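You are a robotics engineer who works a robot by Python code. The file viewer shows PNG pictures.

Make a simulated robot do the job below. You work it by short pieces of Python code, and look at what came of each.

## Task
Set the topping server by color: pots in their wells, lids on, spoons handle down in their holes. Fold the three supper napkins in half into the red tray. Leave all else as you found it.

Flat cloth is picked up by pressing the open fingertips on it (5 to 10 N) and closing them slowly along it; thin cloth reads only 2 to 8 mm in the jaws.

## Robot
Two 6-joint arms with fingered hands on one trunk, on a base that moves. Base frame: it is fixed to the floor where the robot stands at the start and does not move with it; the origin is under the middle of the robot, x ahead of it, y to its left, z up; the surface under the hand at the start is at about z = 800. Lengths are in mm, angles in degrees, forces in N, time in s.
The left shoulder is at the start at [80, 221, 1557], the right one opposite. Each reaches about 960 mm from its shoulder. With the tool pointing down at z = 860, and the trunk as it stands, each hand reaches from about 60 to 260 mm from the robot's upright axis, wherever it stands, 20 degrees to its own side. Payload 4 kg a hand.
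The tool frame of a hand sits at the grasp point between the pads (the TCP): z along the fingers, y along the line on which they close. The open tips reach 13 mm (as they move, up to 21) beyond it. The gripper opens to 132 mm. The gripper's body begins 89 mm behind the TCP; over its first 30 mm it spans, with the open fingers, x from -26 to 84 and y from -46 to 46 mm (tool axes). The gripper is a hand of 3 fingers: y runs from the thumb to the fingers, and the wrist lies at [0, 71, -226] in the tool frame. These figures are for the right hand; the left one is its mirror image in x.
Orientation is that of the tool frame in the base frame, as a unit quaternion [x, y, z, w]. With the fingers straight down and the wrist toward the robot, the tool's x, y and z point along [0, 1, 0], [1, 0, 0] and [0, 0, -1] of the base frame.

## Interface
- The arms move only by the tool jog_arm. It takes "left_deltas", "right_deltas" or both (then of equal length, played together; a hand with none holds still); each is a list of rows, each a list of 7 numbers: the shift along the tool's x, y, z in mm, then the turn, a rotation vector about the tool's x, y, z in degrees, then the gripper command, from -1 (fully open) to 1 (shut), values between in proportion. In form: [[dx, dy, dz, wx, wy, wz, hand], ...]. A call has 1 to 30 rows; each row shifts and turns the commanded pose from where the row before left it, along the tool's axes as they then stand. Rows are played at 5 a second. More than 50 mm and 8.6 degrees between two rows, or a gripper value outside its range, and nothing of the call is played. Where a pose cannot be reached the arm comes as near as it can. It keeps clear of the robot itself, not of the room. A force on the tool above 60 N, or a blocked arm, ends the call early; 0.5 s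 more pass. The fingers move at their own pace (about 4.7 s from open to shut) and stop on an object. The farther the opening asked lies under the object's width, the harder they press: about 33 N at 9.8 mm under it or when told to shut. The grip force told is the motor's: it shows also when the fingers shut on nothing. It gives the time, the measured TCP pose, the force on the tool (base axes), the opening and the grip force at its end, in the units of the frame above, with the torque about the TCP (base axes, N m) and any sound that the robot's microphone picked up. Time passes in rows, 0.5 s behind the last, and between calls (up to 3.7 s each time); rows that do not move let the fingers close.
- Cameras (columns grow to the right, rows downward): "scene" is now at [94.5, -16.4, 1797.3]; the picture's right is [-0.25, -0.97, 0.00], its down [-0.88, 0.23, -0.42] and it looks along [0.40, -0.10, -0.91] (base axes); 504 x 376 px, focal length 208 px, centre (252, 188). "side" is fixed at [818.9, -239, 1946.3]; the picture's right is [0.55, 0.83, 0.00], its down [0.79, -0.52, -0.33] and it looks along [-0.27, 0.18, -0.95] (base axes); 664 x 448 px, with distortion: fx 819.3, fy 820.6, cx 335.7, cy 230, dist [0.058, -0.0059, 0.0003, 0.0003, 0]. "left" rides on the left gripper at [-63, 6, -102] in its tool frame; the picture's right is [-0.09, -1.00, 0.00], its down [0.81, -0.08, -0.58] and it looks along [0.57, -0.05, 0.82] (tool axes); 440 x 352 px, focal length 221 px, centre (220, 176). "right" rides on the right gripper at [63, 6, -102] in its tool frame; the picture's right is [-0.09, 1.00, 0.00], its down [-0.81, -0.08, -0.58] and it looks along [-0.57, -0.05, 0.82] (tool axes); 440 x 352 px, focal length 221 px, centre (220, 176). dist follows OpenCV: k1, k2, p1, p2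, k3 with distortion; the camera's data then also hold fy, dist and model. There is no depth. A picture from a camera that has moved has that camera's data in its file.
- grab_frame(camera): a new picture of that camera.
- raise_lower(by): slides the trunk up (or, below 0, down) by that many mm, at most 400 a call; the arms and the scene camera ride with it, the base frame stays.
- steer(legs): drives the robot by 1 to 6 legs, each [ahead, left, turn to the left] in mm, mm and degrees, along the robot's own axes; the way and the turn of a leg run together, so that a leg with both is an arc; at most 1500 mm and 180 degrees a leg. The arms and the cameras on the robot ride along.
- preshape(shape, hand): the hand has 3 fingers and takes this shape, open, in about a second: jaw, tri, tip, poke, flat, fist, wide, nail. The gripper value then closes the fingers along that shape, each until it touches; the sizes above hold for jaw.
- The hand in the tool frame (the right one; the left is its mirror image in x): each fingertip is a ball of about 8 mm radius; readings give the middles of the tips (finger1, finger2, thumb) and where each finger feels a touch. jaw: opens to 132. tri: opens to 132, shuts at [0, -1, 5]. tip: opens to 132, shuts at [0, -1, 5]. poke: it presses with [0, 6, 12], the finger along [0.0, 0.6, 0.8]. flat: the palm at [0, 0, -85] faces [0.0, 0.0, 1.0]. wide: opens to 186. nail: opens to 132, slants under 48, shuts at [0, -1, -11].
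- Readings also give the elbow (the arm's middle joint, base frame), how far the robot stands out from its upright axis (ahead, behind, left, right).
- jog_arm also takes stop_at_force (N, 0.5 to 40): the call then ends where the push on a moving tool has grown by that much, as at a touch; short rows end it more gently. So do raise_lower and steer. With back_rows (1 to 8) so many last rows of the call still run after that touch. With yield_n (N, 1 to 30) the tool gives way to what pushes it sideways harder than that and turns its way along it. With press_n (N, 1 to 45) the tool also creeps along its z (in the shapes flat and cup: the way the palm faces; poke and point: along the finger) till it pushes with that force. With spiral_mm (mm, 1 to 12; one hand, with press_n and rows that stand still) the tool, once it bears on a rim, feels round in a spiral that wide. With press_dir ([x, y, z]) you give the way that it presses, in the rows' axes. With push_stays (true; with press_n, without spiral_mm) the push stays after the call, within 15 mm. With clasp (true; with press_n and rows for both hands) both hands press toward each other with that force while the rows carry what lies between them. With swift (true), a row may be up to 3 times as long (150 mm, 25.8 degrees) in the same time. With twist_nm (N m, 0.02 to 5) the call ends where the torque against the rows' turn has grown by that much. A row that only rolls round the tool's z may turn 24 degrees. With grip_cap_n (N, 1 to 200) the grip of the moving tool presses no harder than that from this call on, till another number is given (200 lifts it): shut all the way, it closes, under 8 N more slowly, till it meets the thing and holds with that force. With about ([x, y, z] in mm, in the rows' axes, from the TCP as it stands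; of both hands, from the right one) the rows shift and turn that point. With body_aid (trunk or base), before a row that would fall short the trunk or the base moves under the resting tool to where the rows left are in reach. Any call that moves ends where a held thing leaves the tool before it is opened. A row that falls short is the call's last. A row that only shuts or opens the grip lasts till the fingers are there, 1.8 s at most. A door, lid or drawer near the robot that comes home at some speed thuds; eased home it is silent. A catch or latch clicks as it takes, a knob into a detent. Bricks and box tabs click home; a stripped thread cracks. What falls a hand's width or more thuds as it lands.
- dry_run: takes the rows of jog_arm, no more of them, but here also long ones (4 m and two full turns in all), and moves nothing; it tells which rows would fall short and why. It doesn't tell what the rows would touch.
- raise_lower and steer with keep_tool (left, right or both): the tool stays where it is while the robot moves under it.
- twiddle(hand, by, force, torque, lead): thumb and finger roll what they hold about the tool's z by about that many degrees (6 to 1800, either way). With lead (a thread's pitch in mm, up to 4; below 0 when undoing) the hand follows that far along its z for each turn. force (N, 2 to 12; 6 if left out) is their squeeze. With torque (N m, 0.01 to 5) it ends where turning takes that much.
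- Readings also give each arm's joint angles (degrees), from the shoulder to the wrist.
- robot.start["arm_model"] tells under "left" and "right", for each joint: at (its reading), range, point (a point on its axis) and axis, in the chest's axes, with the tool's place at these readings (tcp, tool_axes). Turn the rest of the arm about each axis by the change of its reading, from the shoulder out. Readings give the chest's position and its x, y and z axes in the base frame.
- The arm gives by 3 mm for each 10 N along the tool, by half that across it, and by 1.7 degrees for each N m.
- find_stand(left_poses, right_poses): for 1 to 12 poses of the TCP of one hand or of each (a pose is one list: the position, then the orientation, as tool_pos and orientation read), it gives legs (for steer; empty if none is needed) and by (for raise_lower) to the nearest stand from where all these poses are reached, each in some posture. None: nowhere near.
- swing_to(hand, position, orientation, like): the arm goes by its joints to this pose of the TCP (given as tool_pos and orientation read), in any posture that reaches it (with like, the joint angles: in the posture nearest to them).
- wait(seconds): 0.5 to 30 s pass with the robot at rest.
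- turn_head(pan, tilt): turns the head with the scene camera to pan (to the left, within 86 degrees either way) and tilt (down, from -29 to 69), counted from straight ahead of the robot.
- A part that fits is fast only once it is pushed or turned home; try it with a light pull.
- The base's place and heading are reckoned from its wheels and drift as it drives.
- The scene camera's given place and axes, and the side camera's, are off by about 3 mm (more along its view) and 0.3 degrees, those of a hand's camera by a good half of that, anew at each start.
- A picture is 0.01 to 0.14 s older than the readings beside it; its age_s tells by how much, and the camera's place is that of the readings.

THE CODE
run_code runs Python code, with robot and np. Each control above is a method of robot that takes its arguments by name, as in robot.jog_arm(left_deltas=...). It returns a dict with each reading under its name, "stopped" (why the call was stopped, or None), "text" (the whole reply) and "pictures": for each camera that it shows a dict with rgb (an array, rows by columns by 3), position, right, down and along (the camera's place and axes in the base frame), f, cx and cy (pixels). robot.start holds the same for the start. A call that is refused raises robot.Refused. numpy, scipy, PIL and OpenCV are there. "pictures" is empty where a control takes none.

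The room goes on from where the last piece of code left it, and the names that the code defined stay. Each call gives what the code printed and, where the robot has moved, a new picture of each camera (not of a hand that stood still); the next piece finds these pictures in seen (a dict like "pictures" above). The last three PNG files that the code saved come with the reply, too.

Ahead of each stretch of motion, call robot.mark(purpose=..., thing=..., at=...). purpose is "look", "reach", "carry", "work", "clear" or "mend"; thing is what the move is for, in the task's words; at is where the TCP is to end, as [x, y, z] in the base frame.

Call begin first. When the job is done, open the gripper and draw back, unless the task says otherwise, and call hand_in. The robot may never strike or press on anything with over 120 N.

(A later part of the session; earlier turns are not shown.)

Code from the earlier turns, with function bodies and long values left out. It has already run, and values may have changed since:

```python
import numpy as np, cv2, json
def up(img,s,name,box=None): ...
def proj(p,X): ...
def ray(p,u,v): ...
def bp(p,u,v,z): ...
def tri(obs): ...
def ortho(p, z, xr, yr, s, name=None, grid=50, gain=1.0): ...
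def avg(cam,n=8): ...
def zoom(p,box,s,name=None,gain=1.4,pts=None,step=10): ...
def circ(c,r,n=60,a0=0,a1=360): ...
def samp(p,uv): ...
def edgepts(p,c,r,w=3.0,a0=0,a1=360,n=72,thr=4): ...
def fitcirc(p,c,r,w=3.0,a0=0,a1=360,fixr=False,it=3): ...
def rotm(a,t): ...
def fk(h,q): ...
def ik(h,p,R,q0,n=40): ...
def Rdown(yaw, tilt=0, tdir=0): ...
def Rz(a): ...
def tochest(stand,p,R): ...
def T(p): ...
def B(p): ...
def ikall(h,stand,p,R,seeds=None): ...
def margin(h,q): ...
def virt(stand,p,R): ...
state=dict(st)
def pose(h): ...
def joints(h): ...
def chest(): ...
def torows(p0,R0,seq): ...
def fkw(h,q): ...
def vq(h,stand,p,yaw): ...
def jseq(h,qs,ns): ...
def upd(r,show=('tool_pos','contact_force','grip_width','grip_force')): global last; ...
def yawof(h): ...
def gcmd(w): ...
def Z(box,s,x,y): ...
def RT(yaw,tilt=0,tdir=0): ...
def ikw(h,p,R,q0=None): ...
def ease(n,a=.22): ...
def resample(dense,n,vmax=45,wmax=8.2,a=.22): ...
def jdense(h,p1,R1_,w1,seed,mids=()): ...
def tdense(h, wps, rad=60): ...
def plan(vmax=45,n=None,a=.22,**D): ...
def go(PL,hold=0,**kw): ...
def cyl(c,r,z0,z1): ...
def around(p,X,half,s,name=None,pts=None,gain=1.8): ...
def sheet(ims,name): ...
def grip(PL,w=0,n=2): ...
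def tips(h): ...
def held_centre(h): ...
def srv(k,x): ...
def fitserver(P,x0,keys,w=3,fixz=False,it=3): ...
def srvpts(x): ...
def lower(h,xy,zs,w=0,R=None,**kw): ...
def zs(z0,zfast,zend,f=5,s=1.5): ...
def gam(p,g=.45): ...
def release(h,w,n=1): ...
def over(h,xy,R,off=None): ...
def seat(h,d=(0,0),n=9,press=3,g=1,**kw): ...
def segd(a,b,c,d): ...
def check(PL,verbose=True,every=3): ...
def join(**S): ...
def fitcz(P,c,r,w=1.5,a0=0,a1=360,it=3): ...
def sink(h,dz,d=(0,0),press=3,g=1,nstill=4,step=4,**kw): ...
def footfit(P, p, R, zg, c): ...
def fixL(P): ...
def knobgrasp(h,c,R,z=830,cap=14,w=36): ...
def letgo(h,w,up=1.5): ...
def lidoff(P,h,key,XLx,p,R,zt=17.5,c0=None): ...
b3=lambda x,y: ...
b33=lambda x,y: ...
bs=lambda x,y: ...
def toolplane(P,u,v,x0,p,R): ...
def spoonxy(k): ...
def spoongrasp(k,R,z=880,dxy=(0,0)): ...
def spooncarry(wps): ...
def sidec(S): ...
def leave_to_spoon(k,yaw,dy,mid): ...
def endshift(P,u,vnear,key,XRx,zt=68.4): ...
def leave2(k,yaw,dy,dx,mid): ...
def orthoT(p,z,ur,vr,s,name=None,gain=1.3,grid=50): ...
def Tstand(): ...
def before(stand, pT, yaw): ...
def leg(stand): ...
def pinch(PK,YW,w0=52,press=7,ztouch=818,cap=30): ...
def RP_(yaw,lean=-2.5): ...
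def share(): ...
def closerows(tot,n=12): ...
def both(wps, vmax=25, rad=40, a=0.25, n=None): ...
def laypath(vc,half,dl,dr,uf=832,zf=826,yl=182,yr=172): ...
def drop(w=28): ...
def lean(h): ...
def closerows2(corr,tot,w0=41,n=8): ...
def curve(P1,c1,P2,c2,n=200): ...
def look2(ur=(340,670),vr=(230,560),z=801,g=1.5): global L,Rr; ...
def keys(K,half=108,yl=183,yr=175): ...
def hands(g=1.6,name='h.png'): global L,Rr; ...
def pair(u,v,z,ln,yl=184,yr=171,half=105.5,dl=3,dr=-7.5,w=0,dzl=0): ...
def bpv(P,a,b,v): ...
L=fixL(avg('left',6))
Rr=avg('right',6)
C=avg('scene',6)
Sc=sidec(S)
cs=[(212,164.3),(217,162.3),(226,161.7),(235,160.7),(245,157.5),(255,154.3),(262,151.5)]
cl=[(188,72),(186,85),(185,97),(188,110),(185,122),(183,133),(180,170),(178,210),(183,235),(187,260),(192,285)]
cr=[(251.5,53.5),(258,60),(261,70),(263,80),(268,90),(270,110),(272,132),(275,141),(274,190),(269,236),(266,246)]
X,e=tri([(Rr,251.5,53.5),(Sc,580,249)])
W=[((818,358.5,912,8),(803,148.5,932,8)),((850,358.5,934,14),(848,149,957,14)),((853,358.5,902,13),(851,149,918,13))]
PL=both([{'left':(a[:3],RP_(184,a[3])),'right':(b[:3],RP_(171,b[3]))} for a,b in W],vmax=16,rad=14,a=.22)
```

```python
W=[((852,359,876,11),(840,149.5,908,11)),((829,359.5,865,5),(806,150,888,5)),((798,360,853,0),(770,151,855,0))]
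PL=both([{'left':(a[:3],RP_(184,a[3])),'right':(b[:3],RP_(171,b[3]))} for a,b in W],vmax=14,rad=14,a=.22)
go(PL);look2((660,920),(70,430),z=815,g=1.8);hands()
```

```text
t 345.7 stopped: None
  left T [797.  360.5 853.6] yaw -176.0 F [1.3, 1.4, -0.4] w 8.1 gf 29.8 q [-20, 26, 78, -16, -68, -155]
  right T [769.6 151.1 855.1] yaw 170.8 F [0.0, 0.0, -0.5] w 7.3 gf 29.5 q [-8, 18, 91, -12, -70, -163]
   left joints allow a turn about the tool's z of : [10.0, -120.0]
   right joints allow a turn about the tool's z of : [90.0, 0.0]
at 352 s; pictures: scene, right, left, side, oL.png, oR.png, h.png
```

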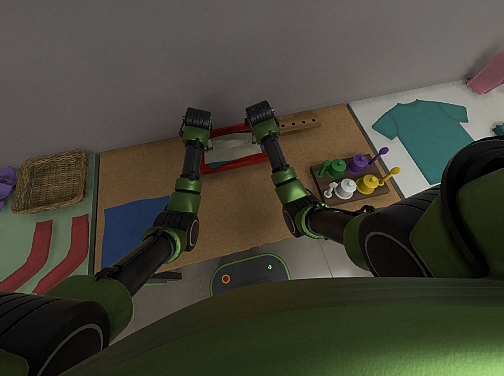

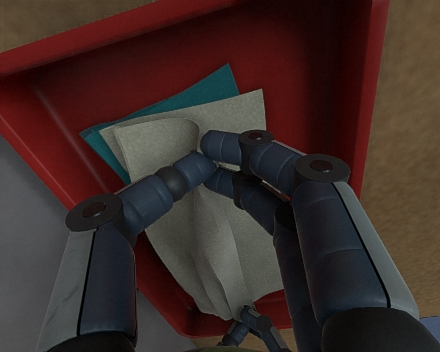

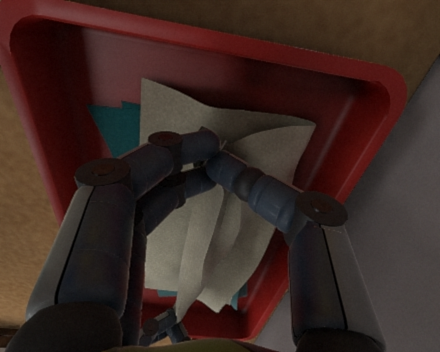

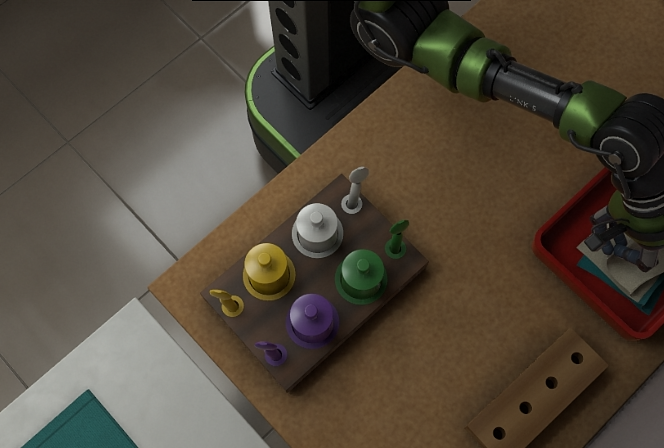

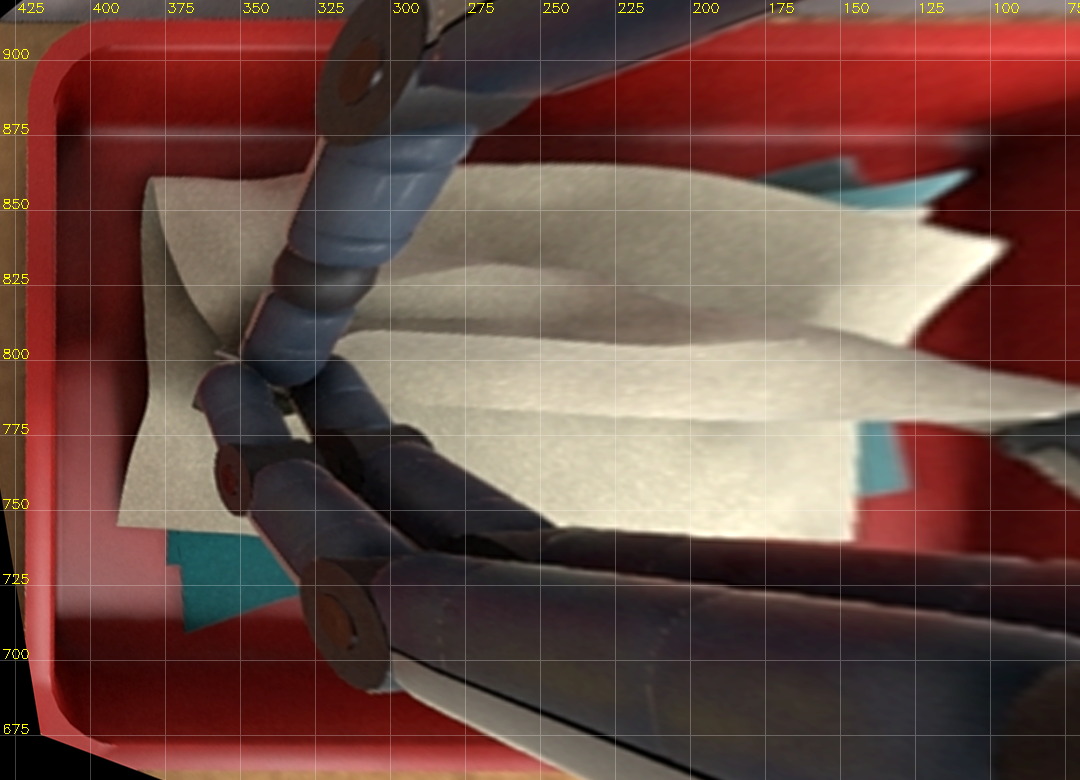

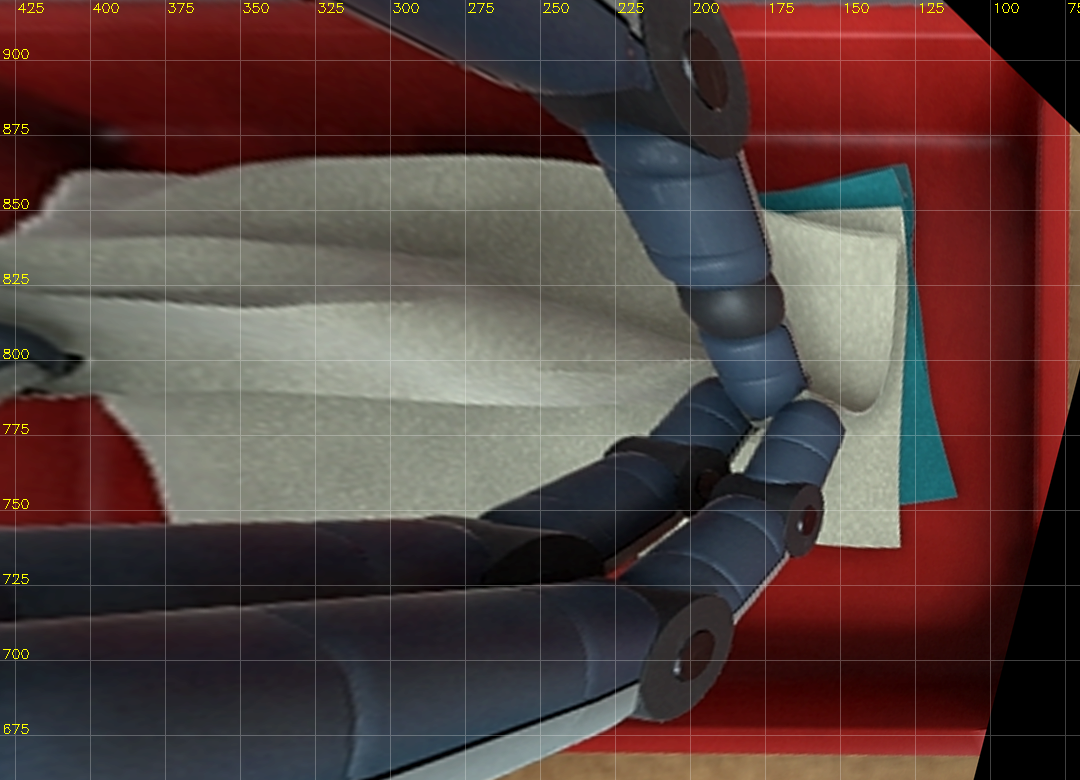

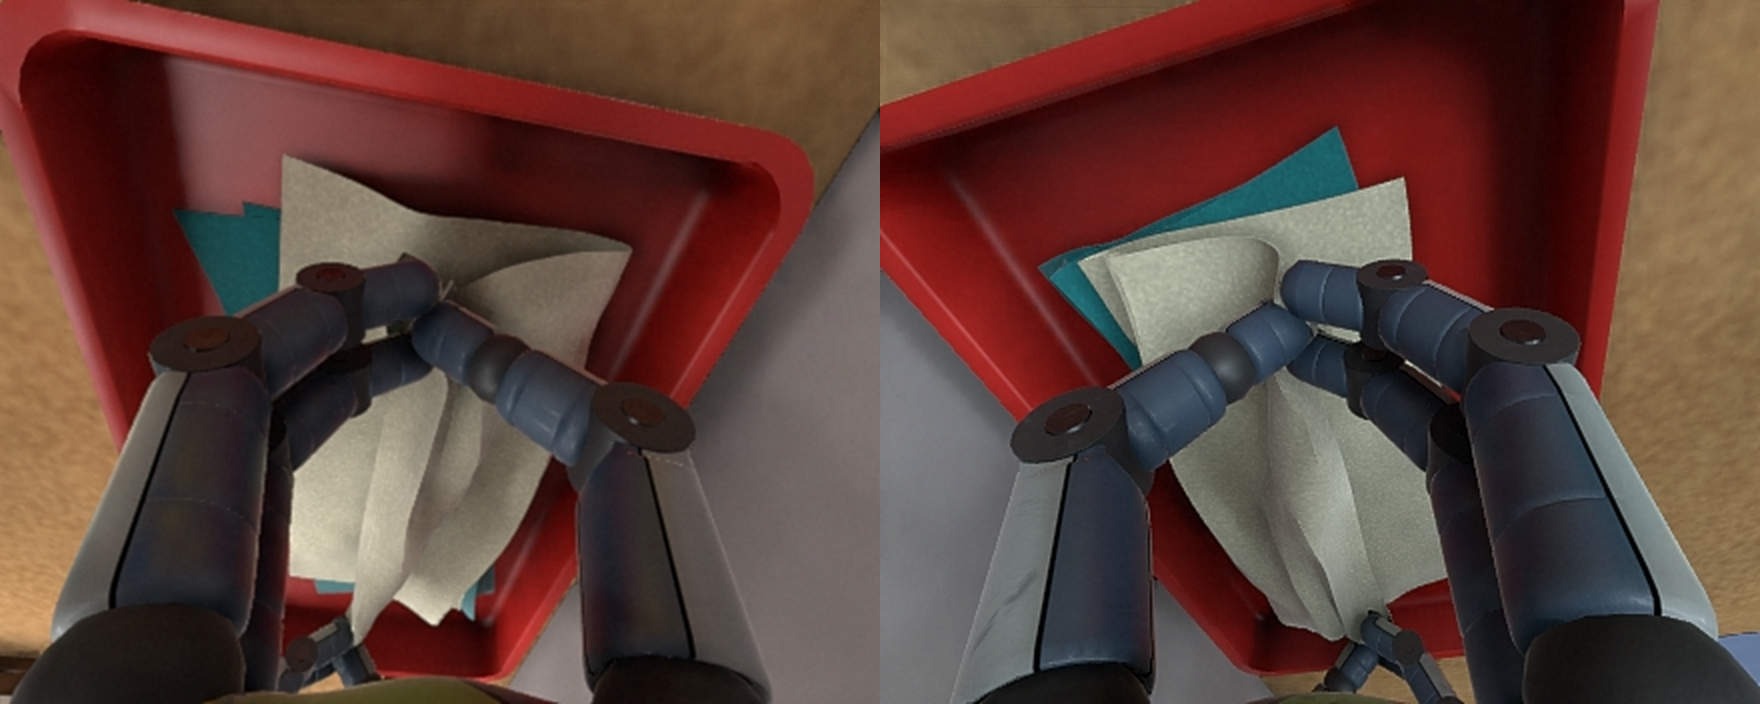

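```python
seq=[(-3,0,0),(-7,-1.5,0),(-11,-3,0),(-12,-4,0),(-14.5,-4,28),(-17,-4,28),(-19.5,-4,28),(-22,-3.5,28),(-24,-2,28),(-25,3,28),(-26,12,28),(-27,24,28),(-29,37,28),(-31,48,28),(-32,54,28)]
PL={h:[(B((u+du,v,z+dz)),RP_(y,0),gcmd(w)) for du,dz,w in seq] for h,(u,v,z,y) in {'left':(797,360.5,853.6,184),'right':(770,151,854,171)}.items()}
robot.mark(purpose='clear',thing='beige supper napkin',at=B((765,360,908)).tolist())
go(PL);look2((660,920),(70,430),z=817,g=1.8);hands()
```

```text
t 355.7 stopped: None
  left T [765.1 361.  907.4] yaw -176.0 F [0.4, -0.4, -1.2] w 28.6 gf 0.1 q [-21, 23, 92, -16, -78, -157]
  right T [737.5 151.3 908.3] yaw 170.8 F [-0.1, -0.6, -0.6] w 27.9 gf 0.1 q [-9, 15, 104, -12, -80, -164]
   left joints allow a turn about the tool's z of : [10.0, -80.0]
   right joints allow a turn about the tool's z of : [80.0, 0.0]
at 356 s; pictures: scene, right, left, side, oL.png, oR.png, h.png
```

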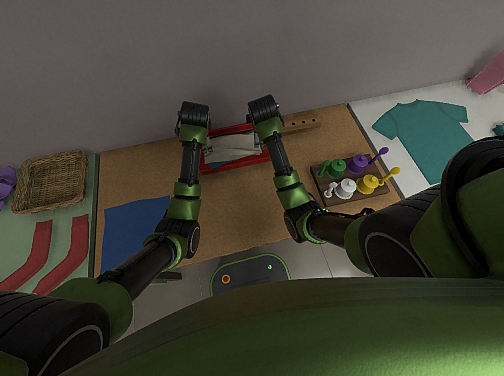

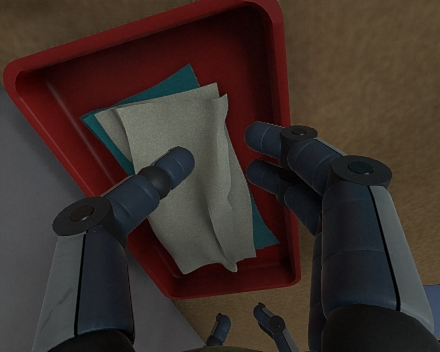

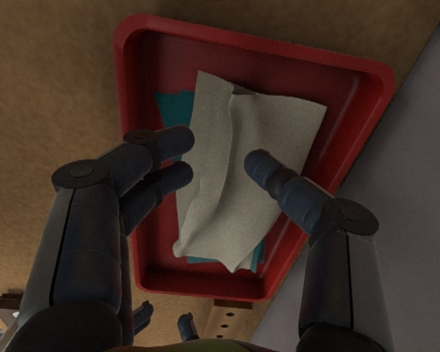

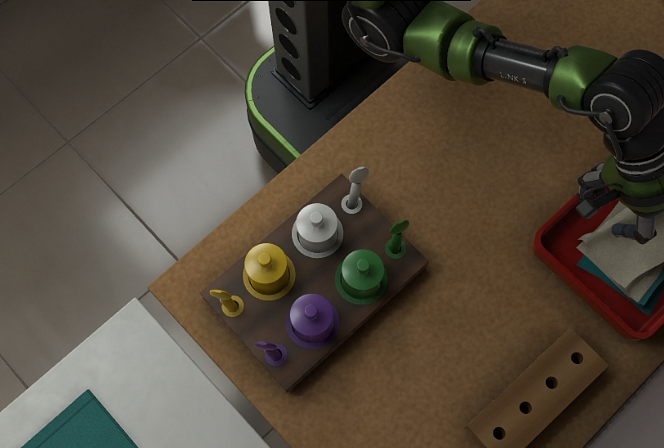

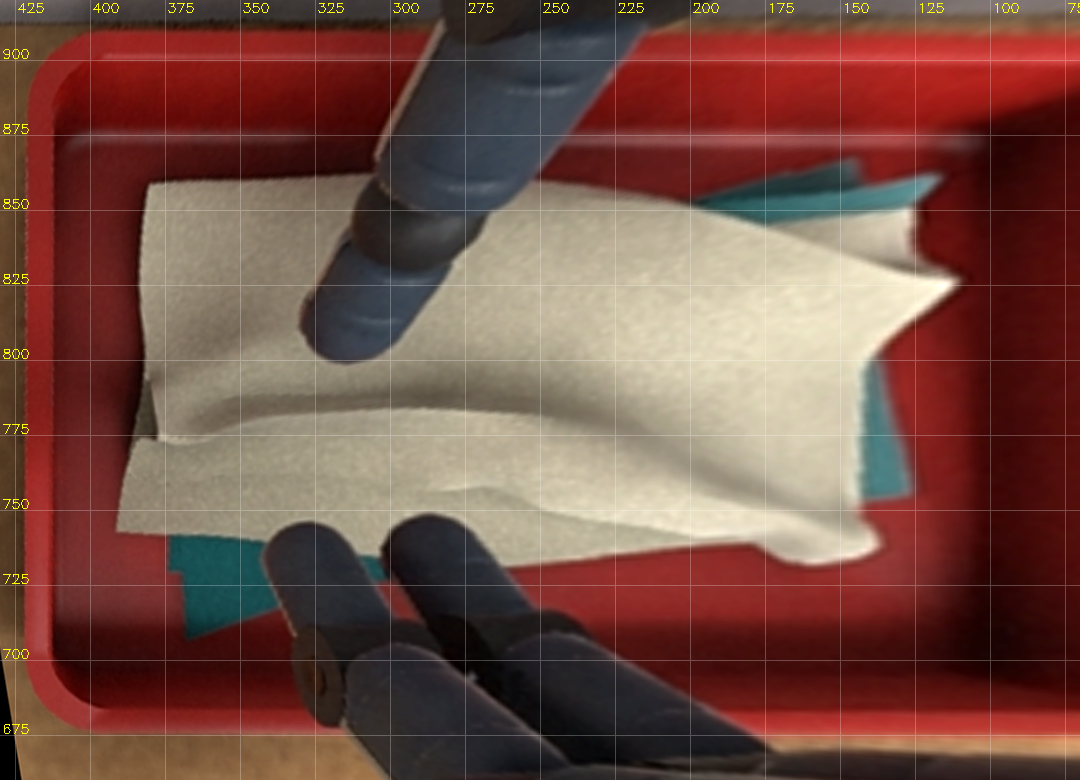

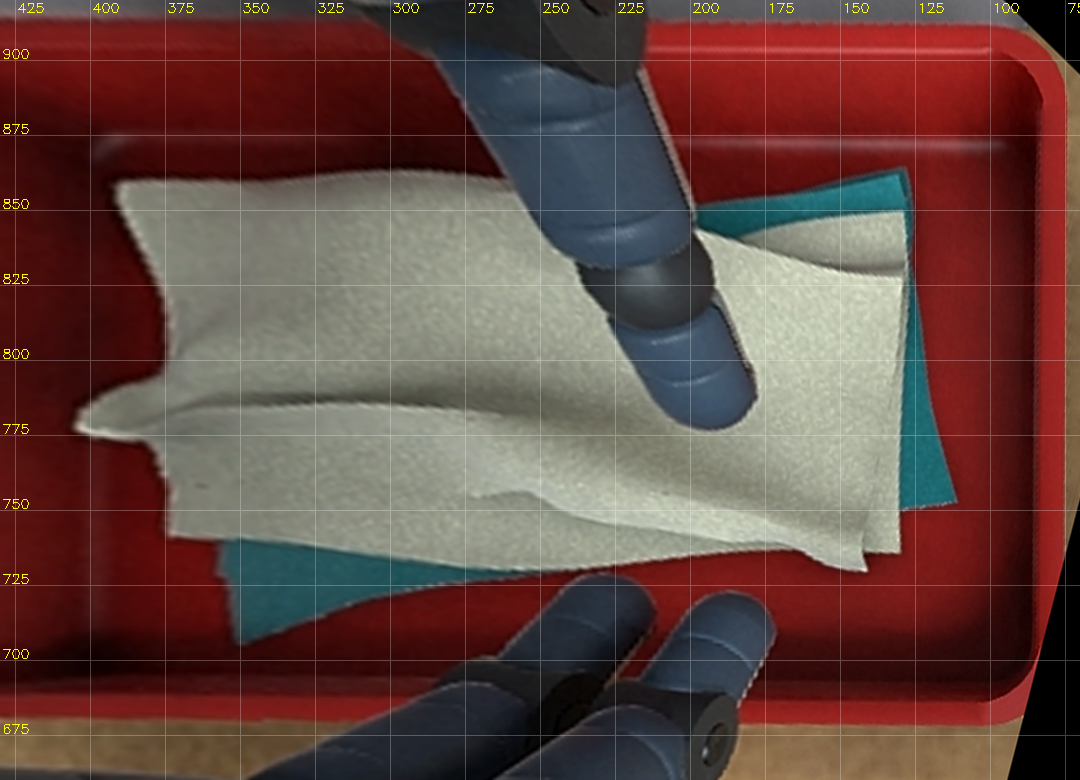

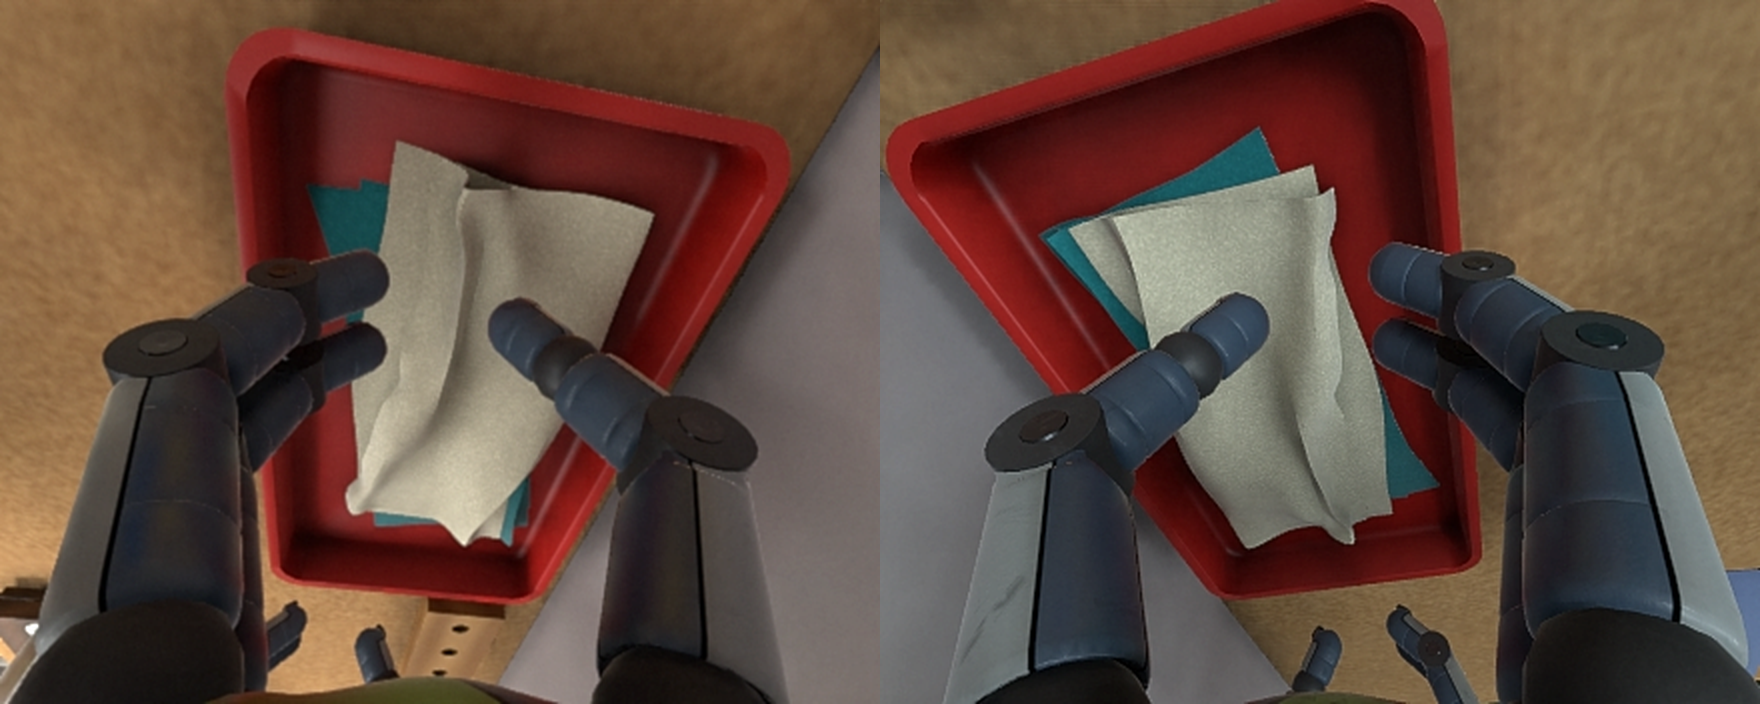

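```python
L=fixL(avg('left',12));Rr=avg('right',12);C=avg('scene',10)
def zc(P,box,s,name,lo=None,hi=None):
    a=P['rgb'][box[1]:box[3],box[0]:box[2]].astype(float);g=a.mean(2);lo=lo or np.percentile(g,30);hi=hi or np.percentile(g,99.5)
    q=dict(P);q['rgb']=np.clip((P['rgb'].astype(float)-lo)/(hi-lo)*235,0,255).astype(np.uint8);zoom(q,box,s,name,1.0)
zc(L,(175,60,285,200),8,'zl.png');zc(Rr,(185,170,275,285),9,'zr.png');zc(C,(195,120,275,175),12,'zc.png')
```

```text
at 356 s; pictures: zl.png, zr.png, zc.png
```

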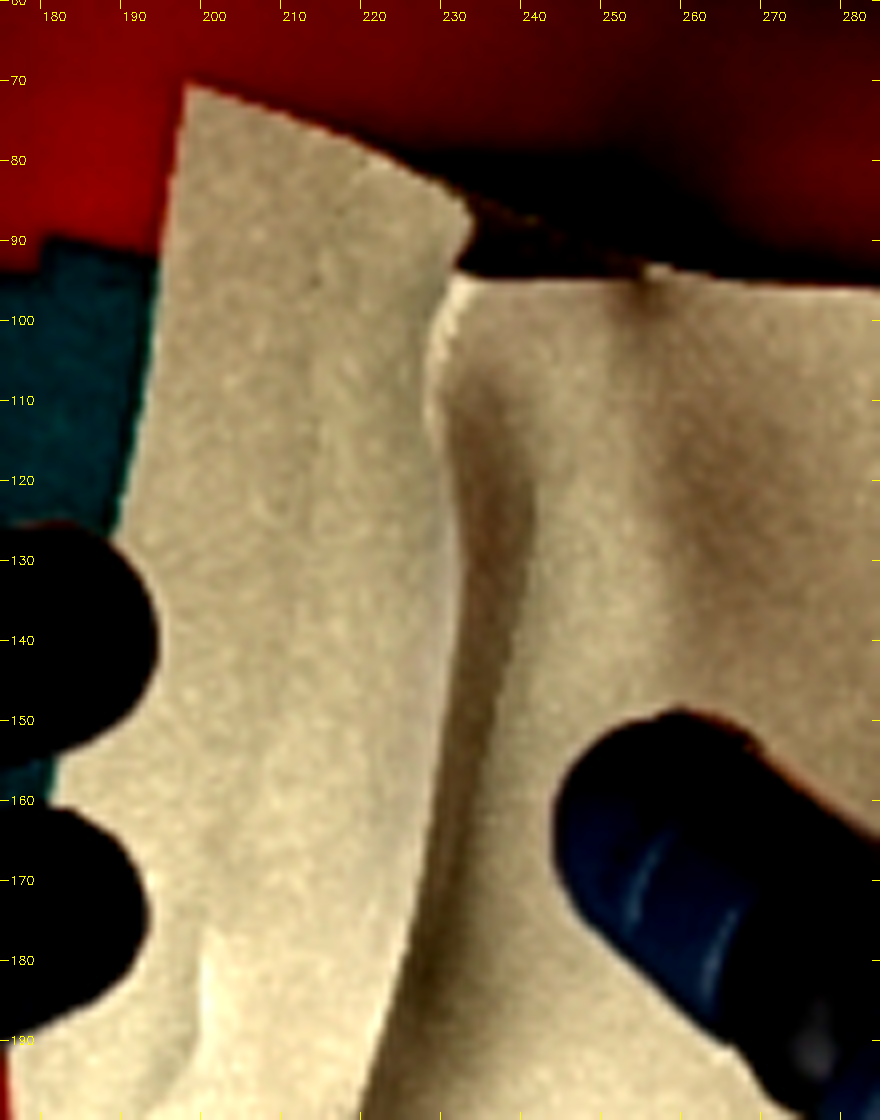

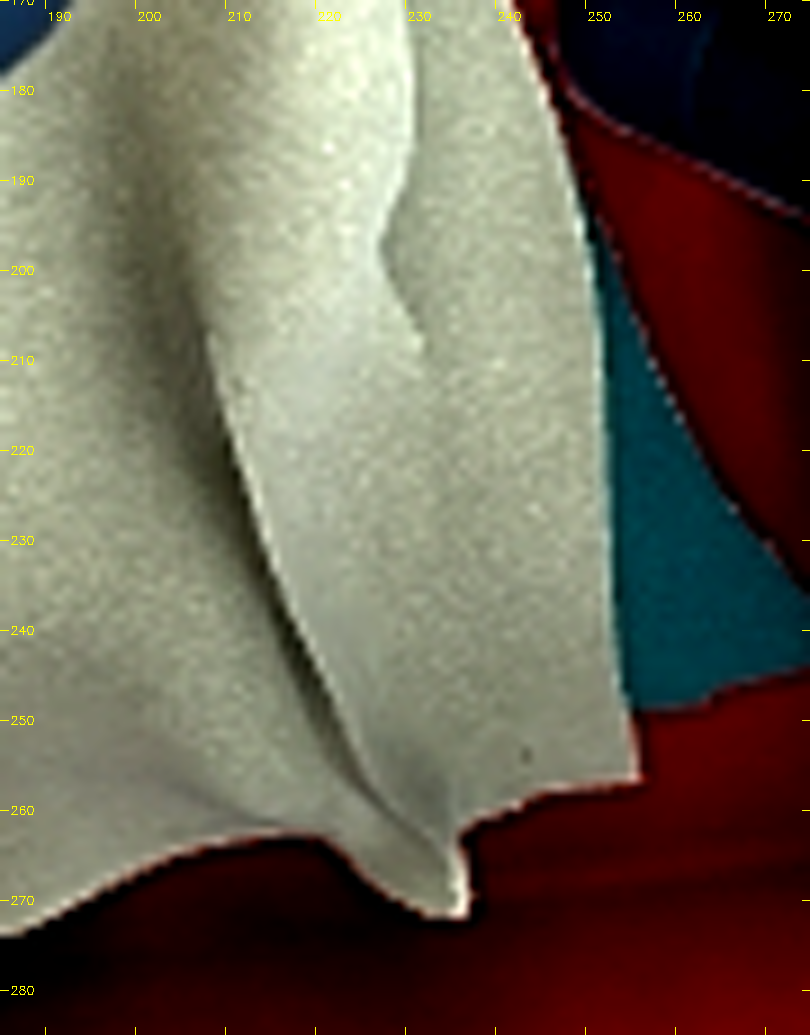

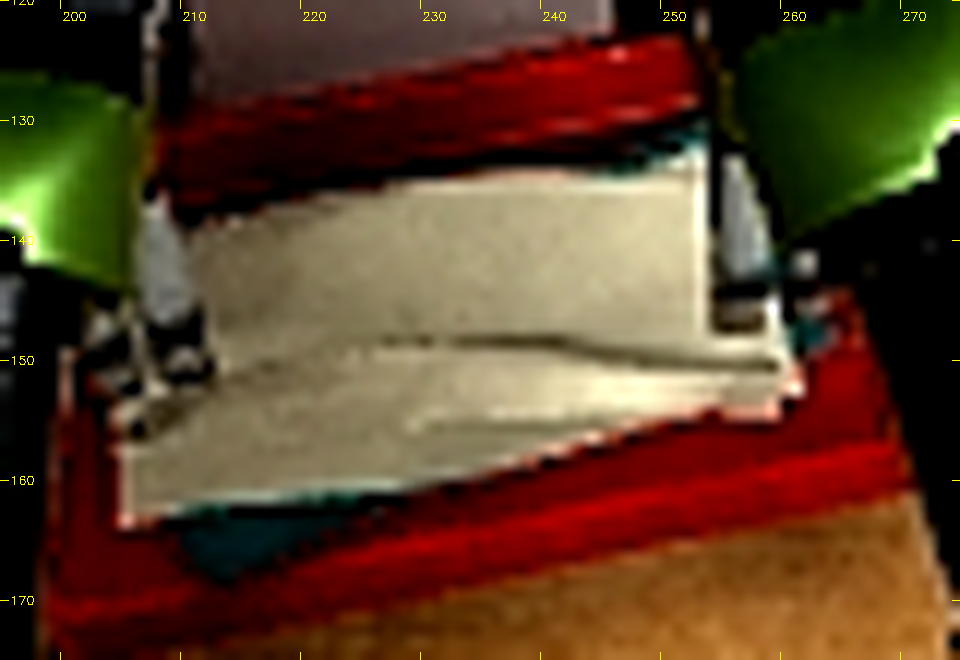

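```python
C=avg('scene',8);zoom(C,(60,170,330,300),5,'zc.png',1.8)
orthoT(C,20,(100,700),(200,1100),1.3,'o.png',2.2)
orthoT(C,801,(320,700),(500,900),2.5,'o2.png',1.6,grid=25)
print(state['stands out'],Tstand())
```

```text
[690.0, 290.0, 310.0, 300.0] [133.40316759 314.90080164   0.4       ]
at 356 s; pictures: zc.png, o.png, o2.png
```

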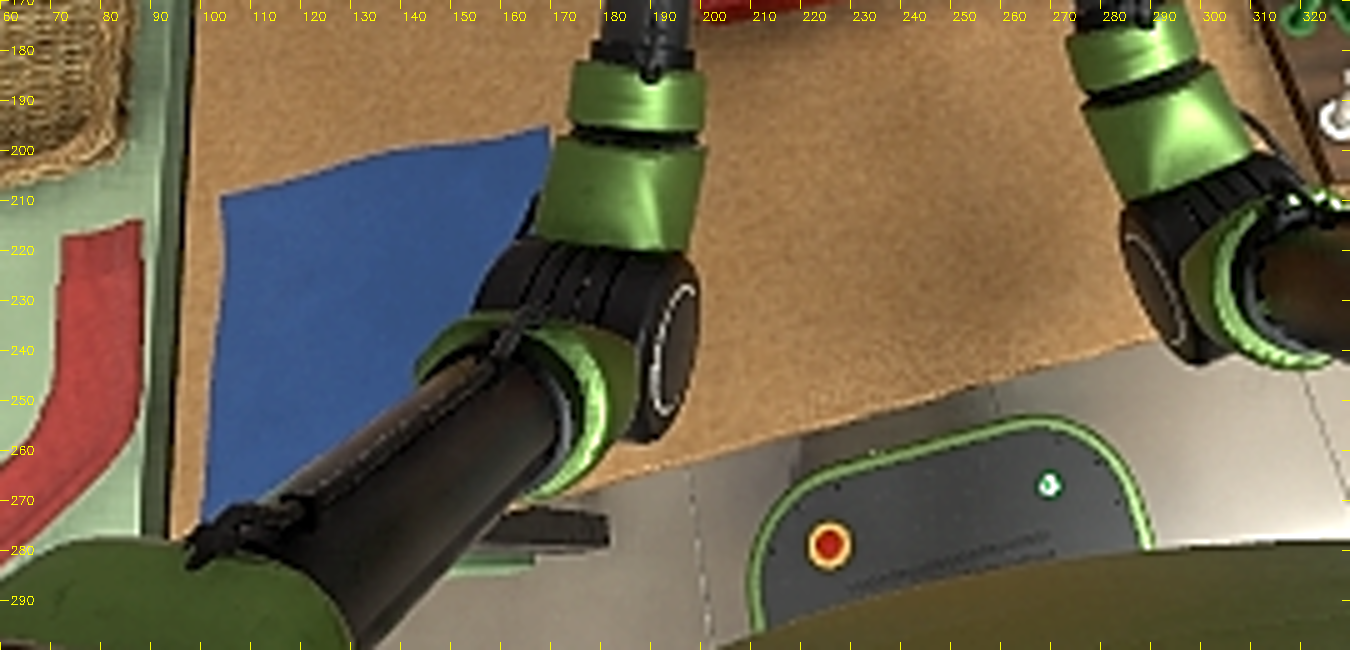

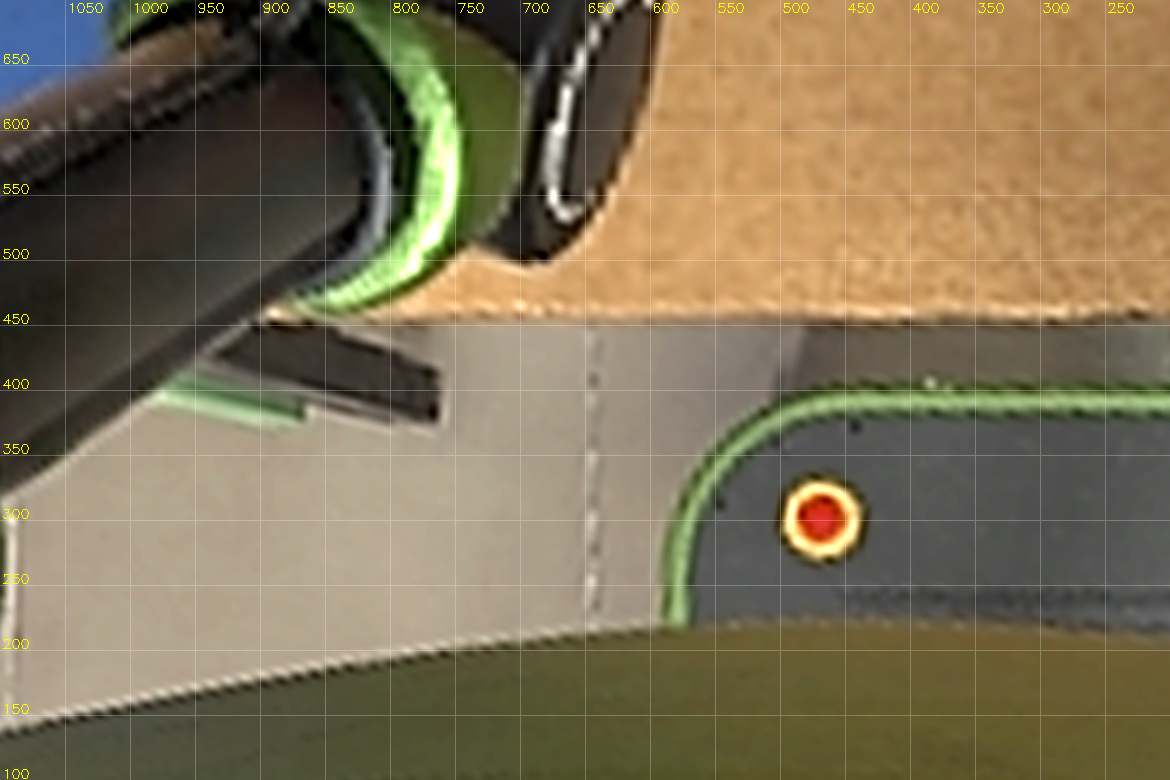

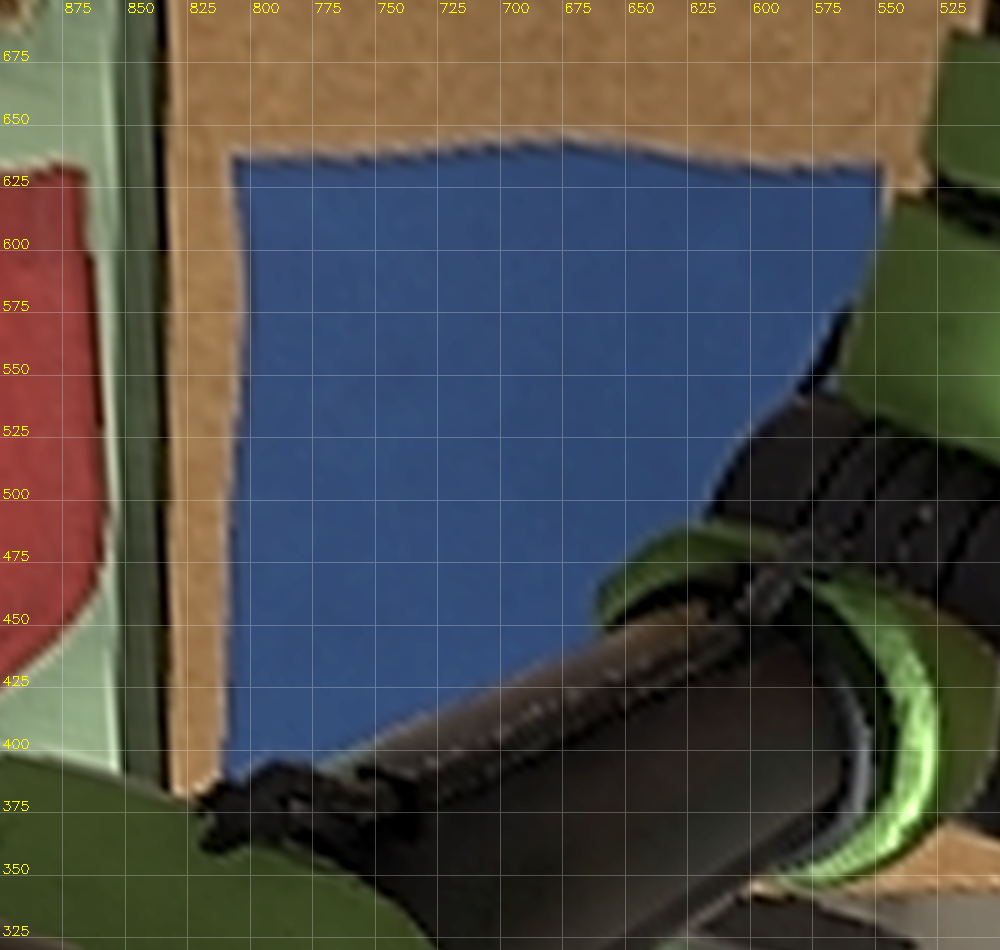

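```python
STB=(95,608,0.4)
pl,Rl=before(STB,(397,788,862),183);pr,Rr_=before(STB,(395,572,862),179)
print(T(pl),T(pr))
PL=both([{'left':((620,420,912),183,32),'right':((600,205,912),175,32)},{'left':(T(pl),RP_(183,1.0),35),'right':(T(pr),RP_(179,.2),35)}],vmax=38,rad=90)
check(PL,False)
robot.mark(purpose='reach',thing='blue supper napkin',at=B((397,788,815)).tolist())
go(PL)
print(leg(STB));upd(robot.steer(legs=[leg(STB)]));print(Tstand())
look2((330,660),(520,850),g=2.0)
```

```text
[435.40316759 494.90080164 862.        ] [433.40316759 278.90080164 862.        ]
left rows 13 max 37.0 0.2 margin 5.4
right rows 13 max 34.3 1.0 margin 7.8
arm-arm axis distance 196
every row is in reach
t 359.6 stopped: None
  left T [435.5 493.5 861.8] yaw -176.9 F [1.1, 0.3, -0.1] w 33.3 gf 0.0 q [-18, -36, 142, -15, -68, -158]
  right T [434.1 278.3 861.7] yaw 179.3 F [-0.2, -0.4, -0.5] w 33.9 gf 0.0 q [-52, -20, 133, -31, -86, -133]
   left joints allow a turn about the tool's z of : [10.0, -70.0]
   right joints allow a turn about the tool's z of : [40.0, -30.0]
[-36.3560299366785, 293.3601582437368, -3.3306690738754696e-16]
t 361.8 stopped: None
  left T [401.6 780.2 862.1] yaw -177.2 F [0.7, 0.7, -0.3] w 33.3 gf 0.0 q [-18, -36, 142, -15, -68, -158]
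  right T [399.2 564.3 861.4] yaw 179.1 F [-0.8, 0.1, -0.7] w 33.9 gf 0.1 q [-52, -20, 133, -31, -86, -133]
[101.63511568 605.52984506   0.        ]
at 362 s; pictures: scene, right, left, side, oL.png, oR.png
```

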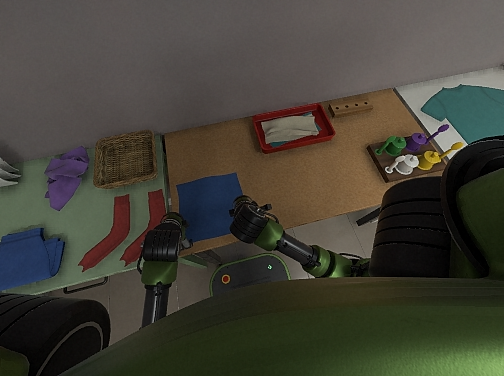

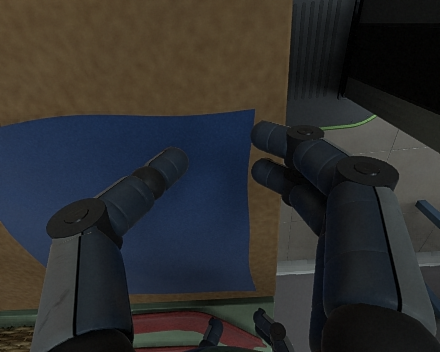

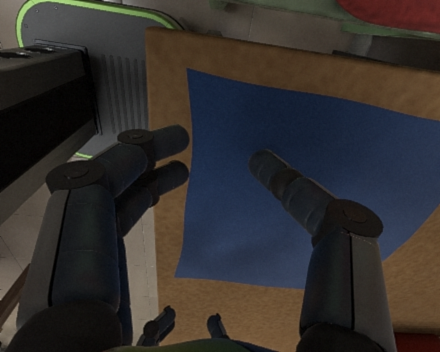

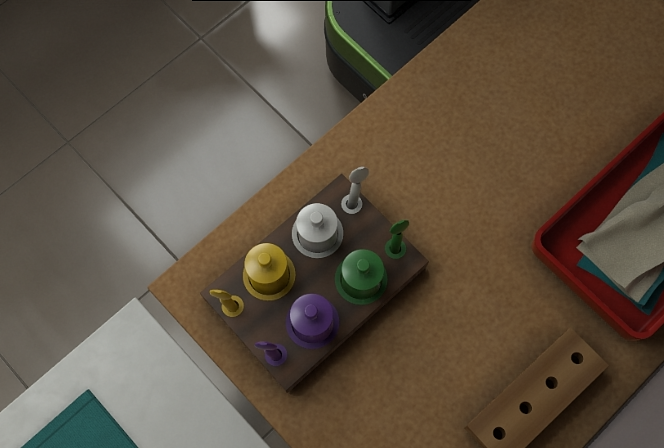

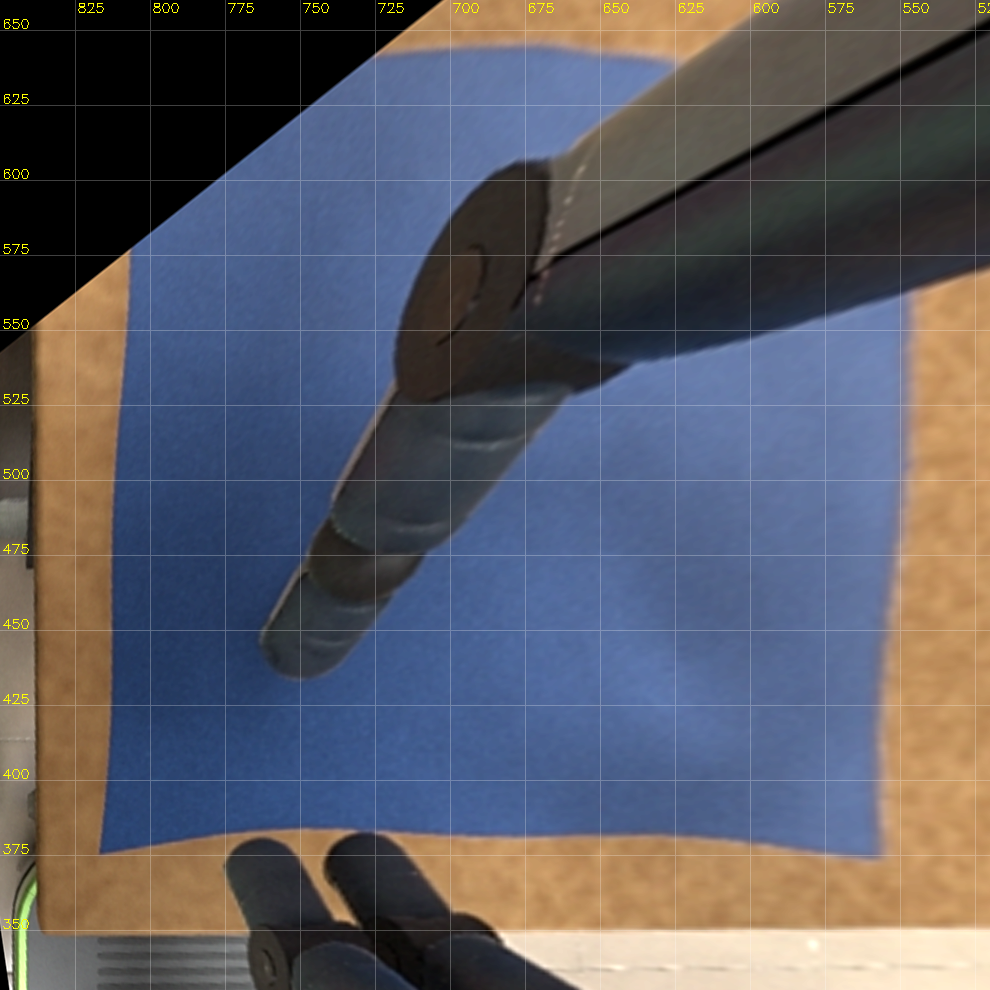

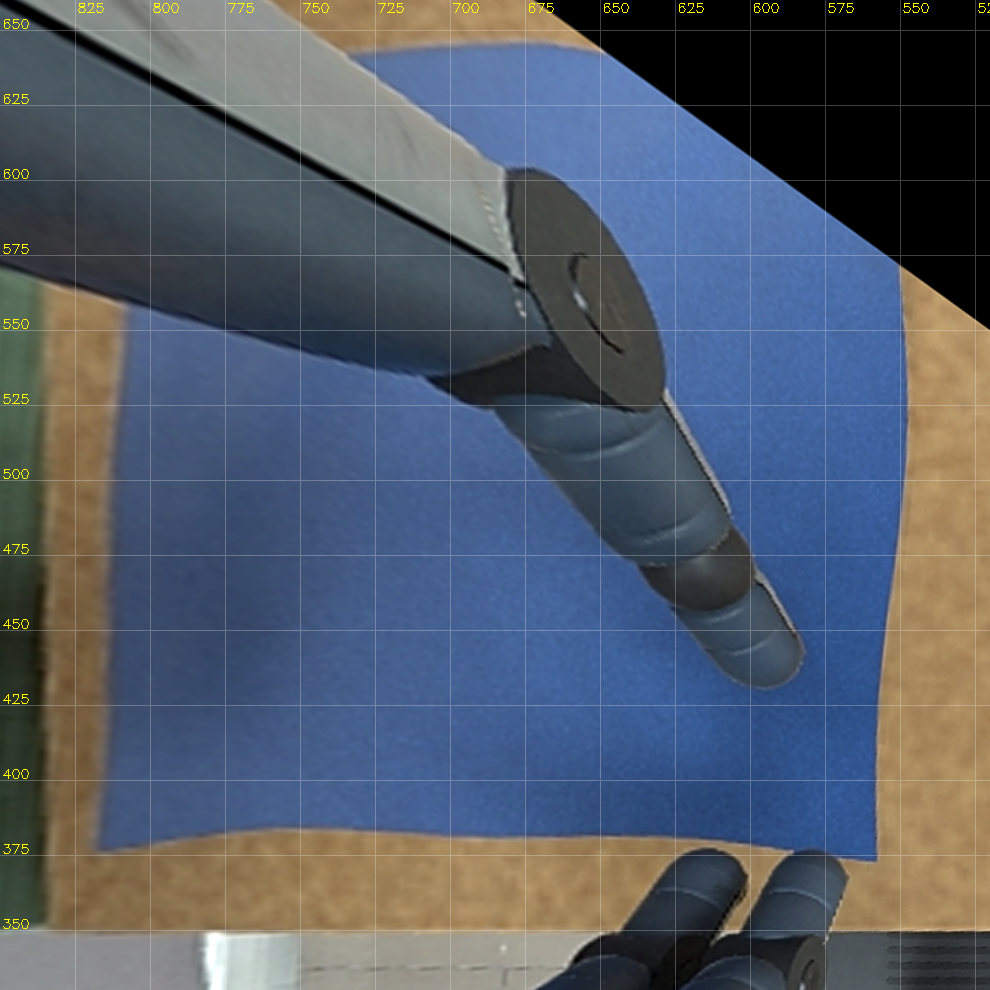

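```python
PL=both([{'left':((398.3,792.5,817.5),RP_(187,.8),34),'right':((394.8,580.5,817.5),RP_(175,.1),34)}],vmax=14,a=.3)
go(PL)
base={h:(np.array(state[h+'_contact_force']),np.array(state[h+'_ft_torque'])) for h in('left','right')}
rows=[[0,0,0,0,0,0,gcmd(34)]]*5
upd(robot.jog_arm(left_deltas=rows,right_deltas=rows,press_n=9));share();print(lean('left'),lean('right'));look2((330,660),(520,850),g=2.0)
```

```text
t 363.1 stopped: None
  left T [398.  794.1 817.2] yaw -173.0 F [0.4, -0.1, -0.9] w 33.3 gf 0.0 q [-16, -37, 135, -17, -60, -154]
  right T [394.7 581.9 817.9] yaw 175.0 F [-0.6, -0.3, 0.4] w 33.9 gf 0.1 q [-55, -20, 125, -34, -84, -123]
   left joints allow a turn about the tool's z of : [10.0, -80.0]
   right joints allow a turn about the tool's z of : [40.0, -40.0]
t 364.6 stopped: None
  left T [397.9 794.5 814.6] yaw -173.0 F [-0.6, 0.8, 10.4] w 34.4 gf 0.1 q [-16, -37, 134, -17, -60, -154]
  right T [394.4 582.3 814.4] yaw 175.0 F [0.0, -1.4, 9.0] w 34.7 gf 0.0 q [-55, -20, 124, -34, -83, -122]
   left_mean force : [-0.55, 0.51, 7.76]
   left_touch : [[-12.4, 23.4, 13.4], [9.9, 24.3, 14.4], None]
   right_mean force : [-0.1, -1.13, 6.97]
   right_touch : [[10.5, 25.4, 13.7], [-12.1, 25.0, 13.4], [-0.2, -28.5, 15.2]]
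   left joints allow a turn about the tool's z of : [10.0, -80.0]
   right joints allow a turn about the tool's z of : [40.0, -40.0]
left F [ -1.1   0.5 -11.3] M [-0.131 -0.05  -0.009] y of load 11.0 x -3.1 [[-11.9, 25.6, 4.9], [12.4, 24.9, 5.0], [-0.5, -26.7, 4.0]]
right F [ 1.1 -0.6 -8.6] M [-0.037  0.087 -0.001] y of load 5.1 x 8.4 [[11.9, 24.8, 5.5], [-12.5, 25.4, 5.2], [-0.1, -27.2, 3.5]]
(-0.96, 0.14) (-0.32, 0.01)
at 365 s; pictures: scene, right, left, side, oL.png, oR.png
```

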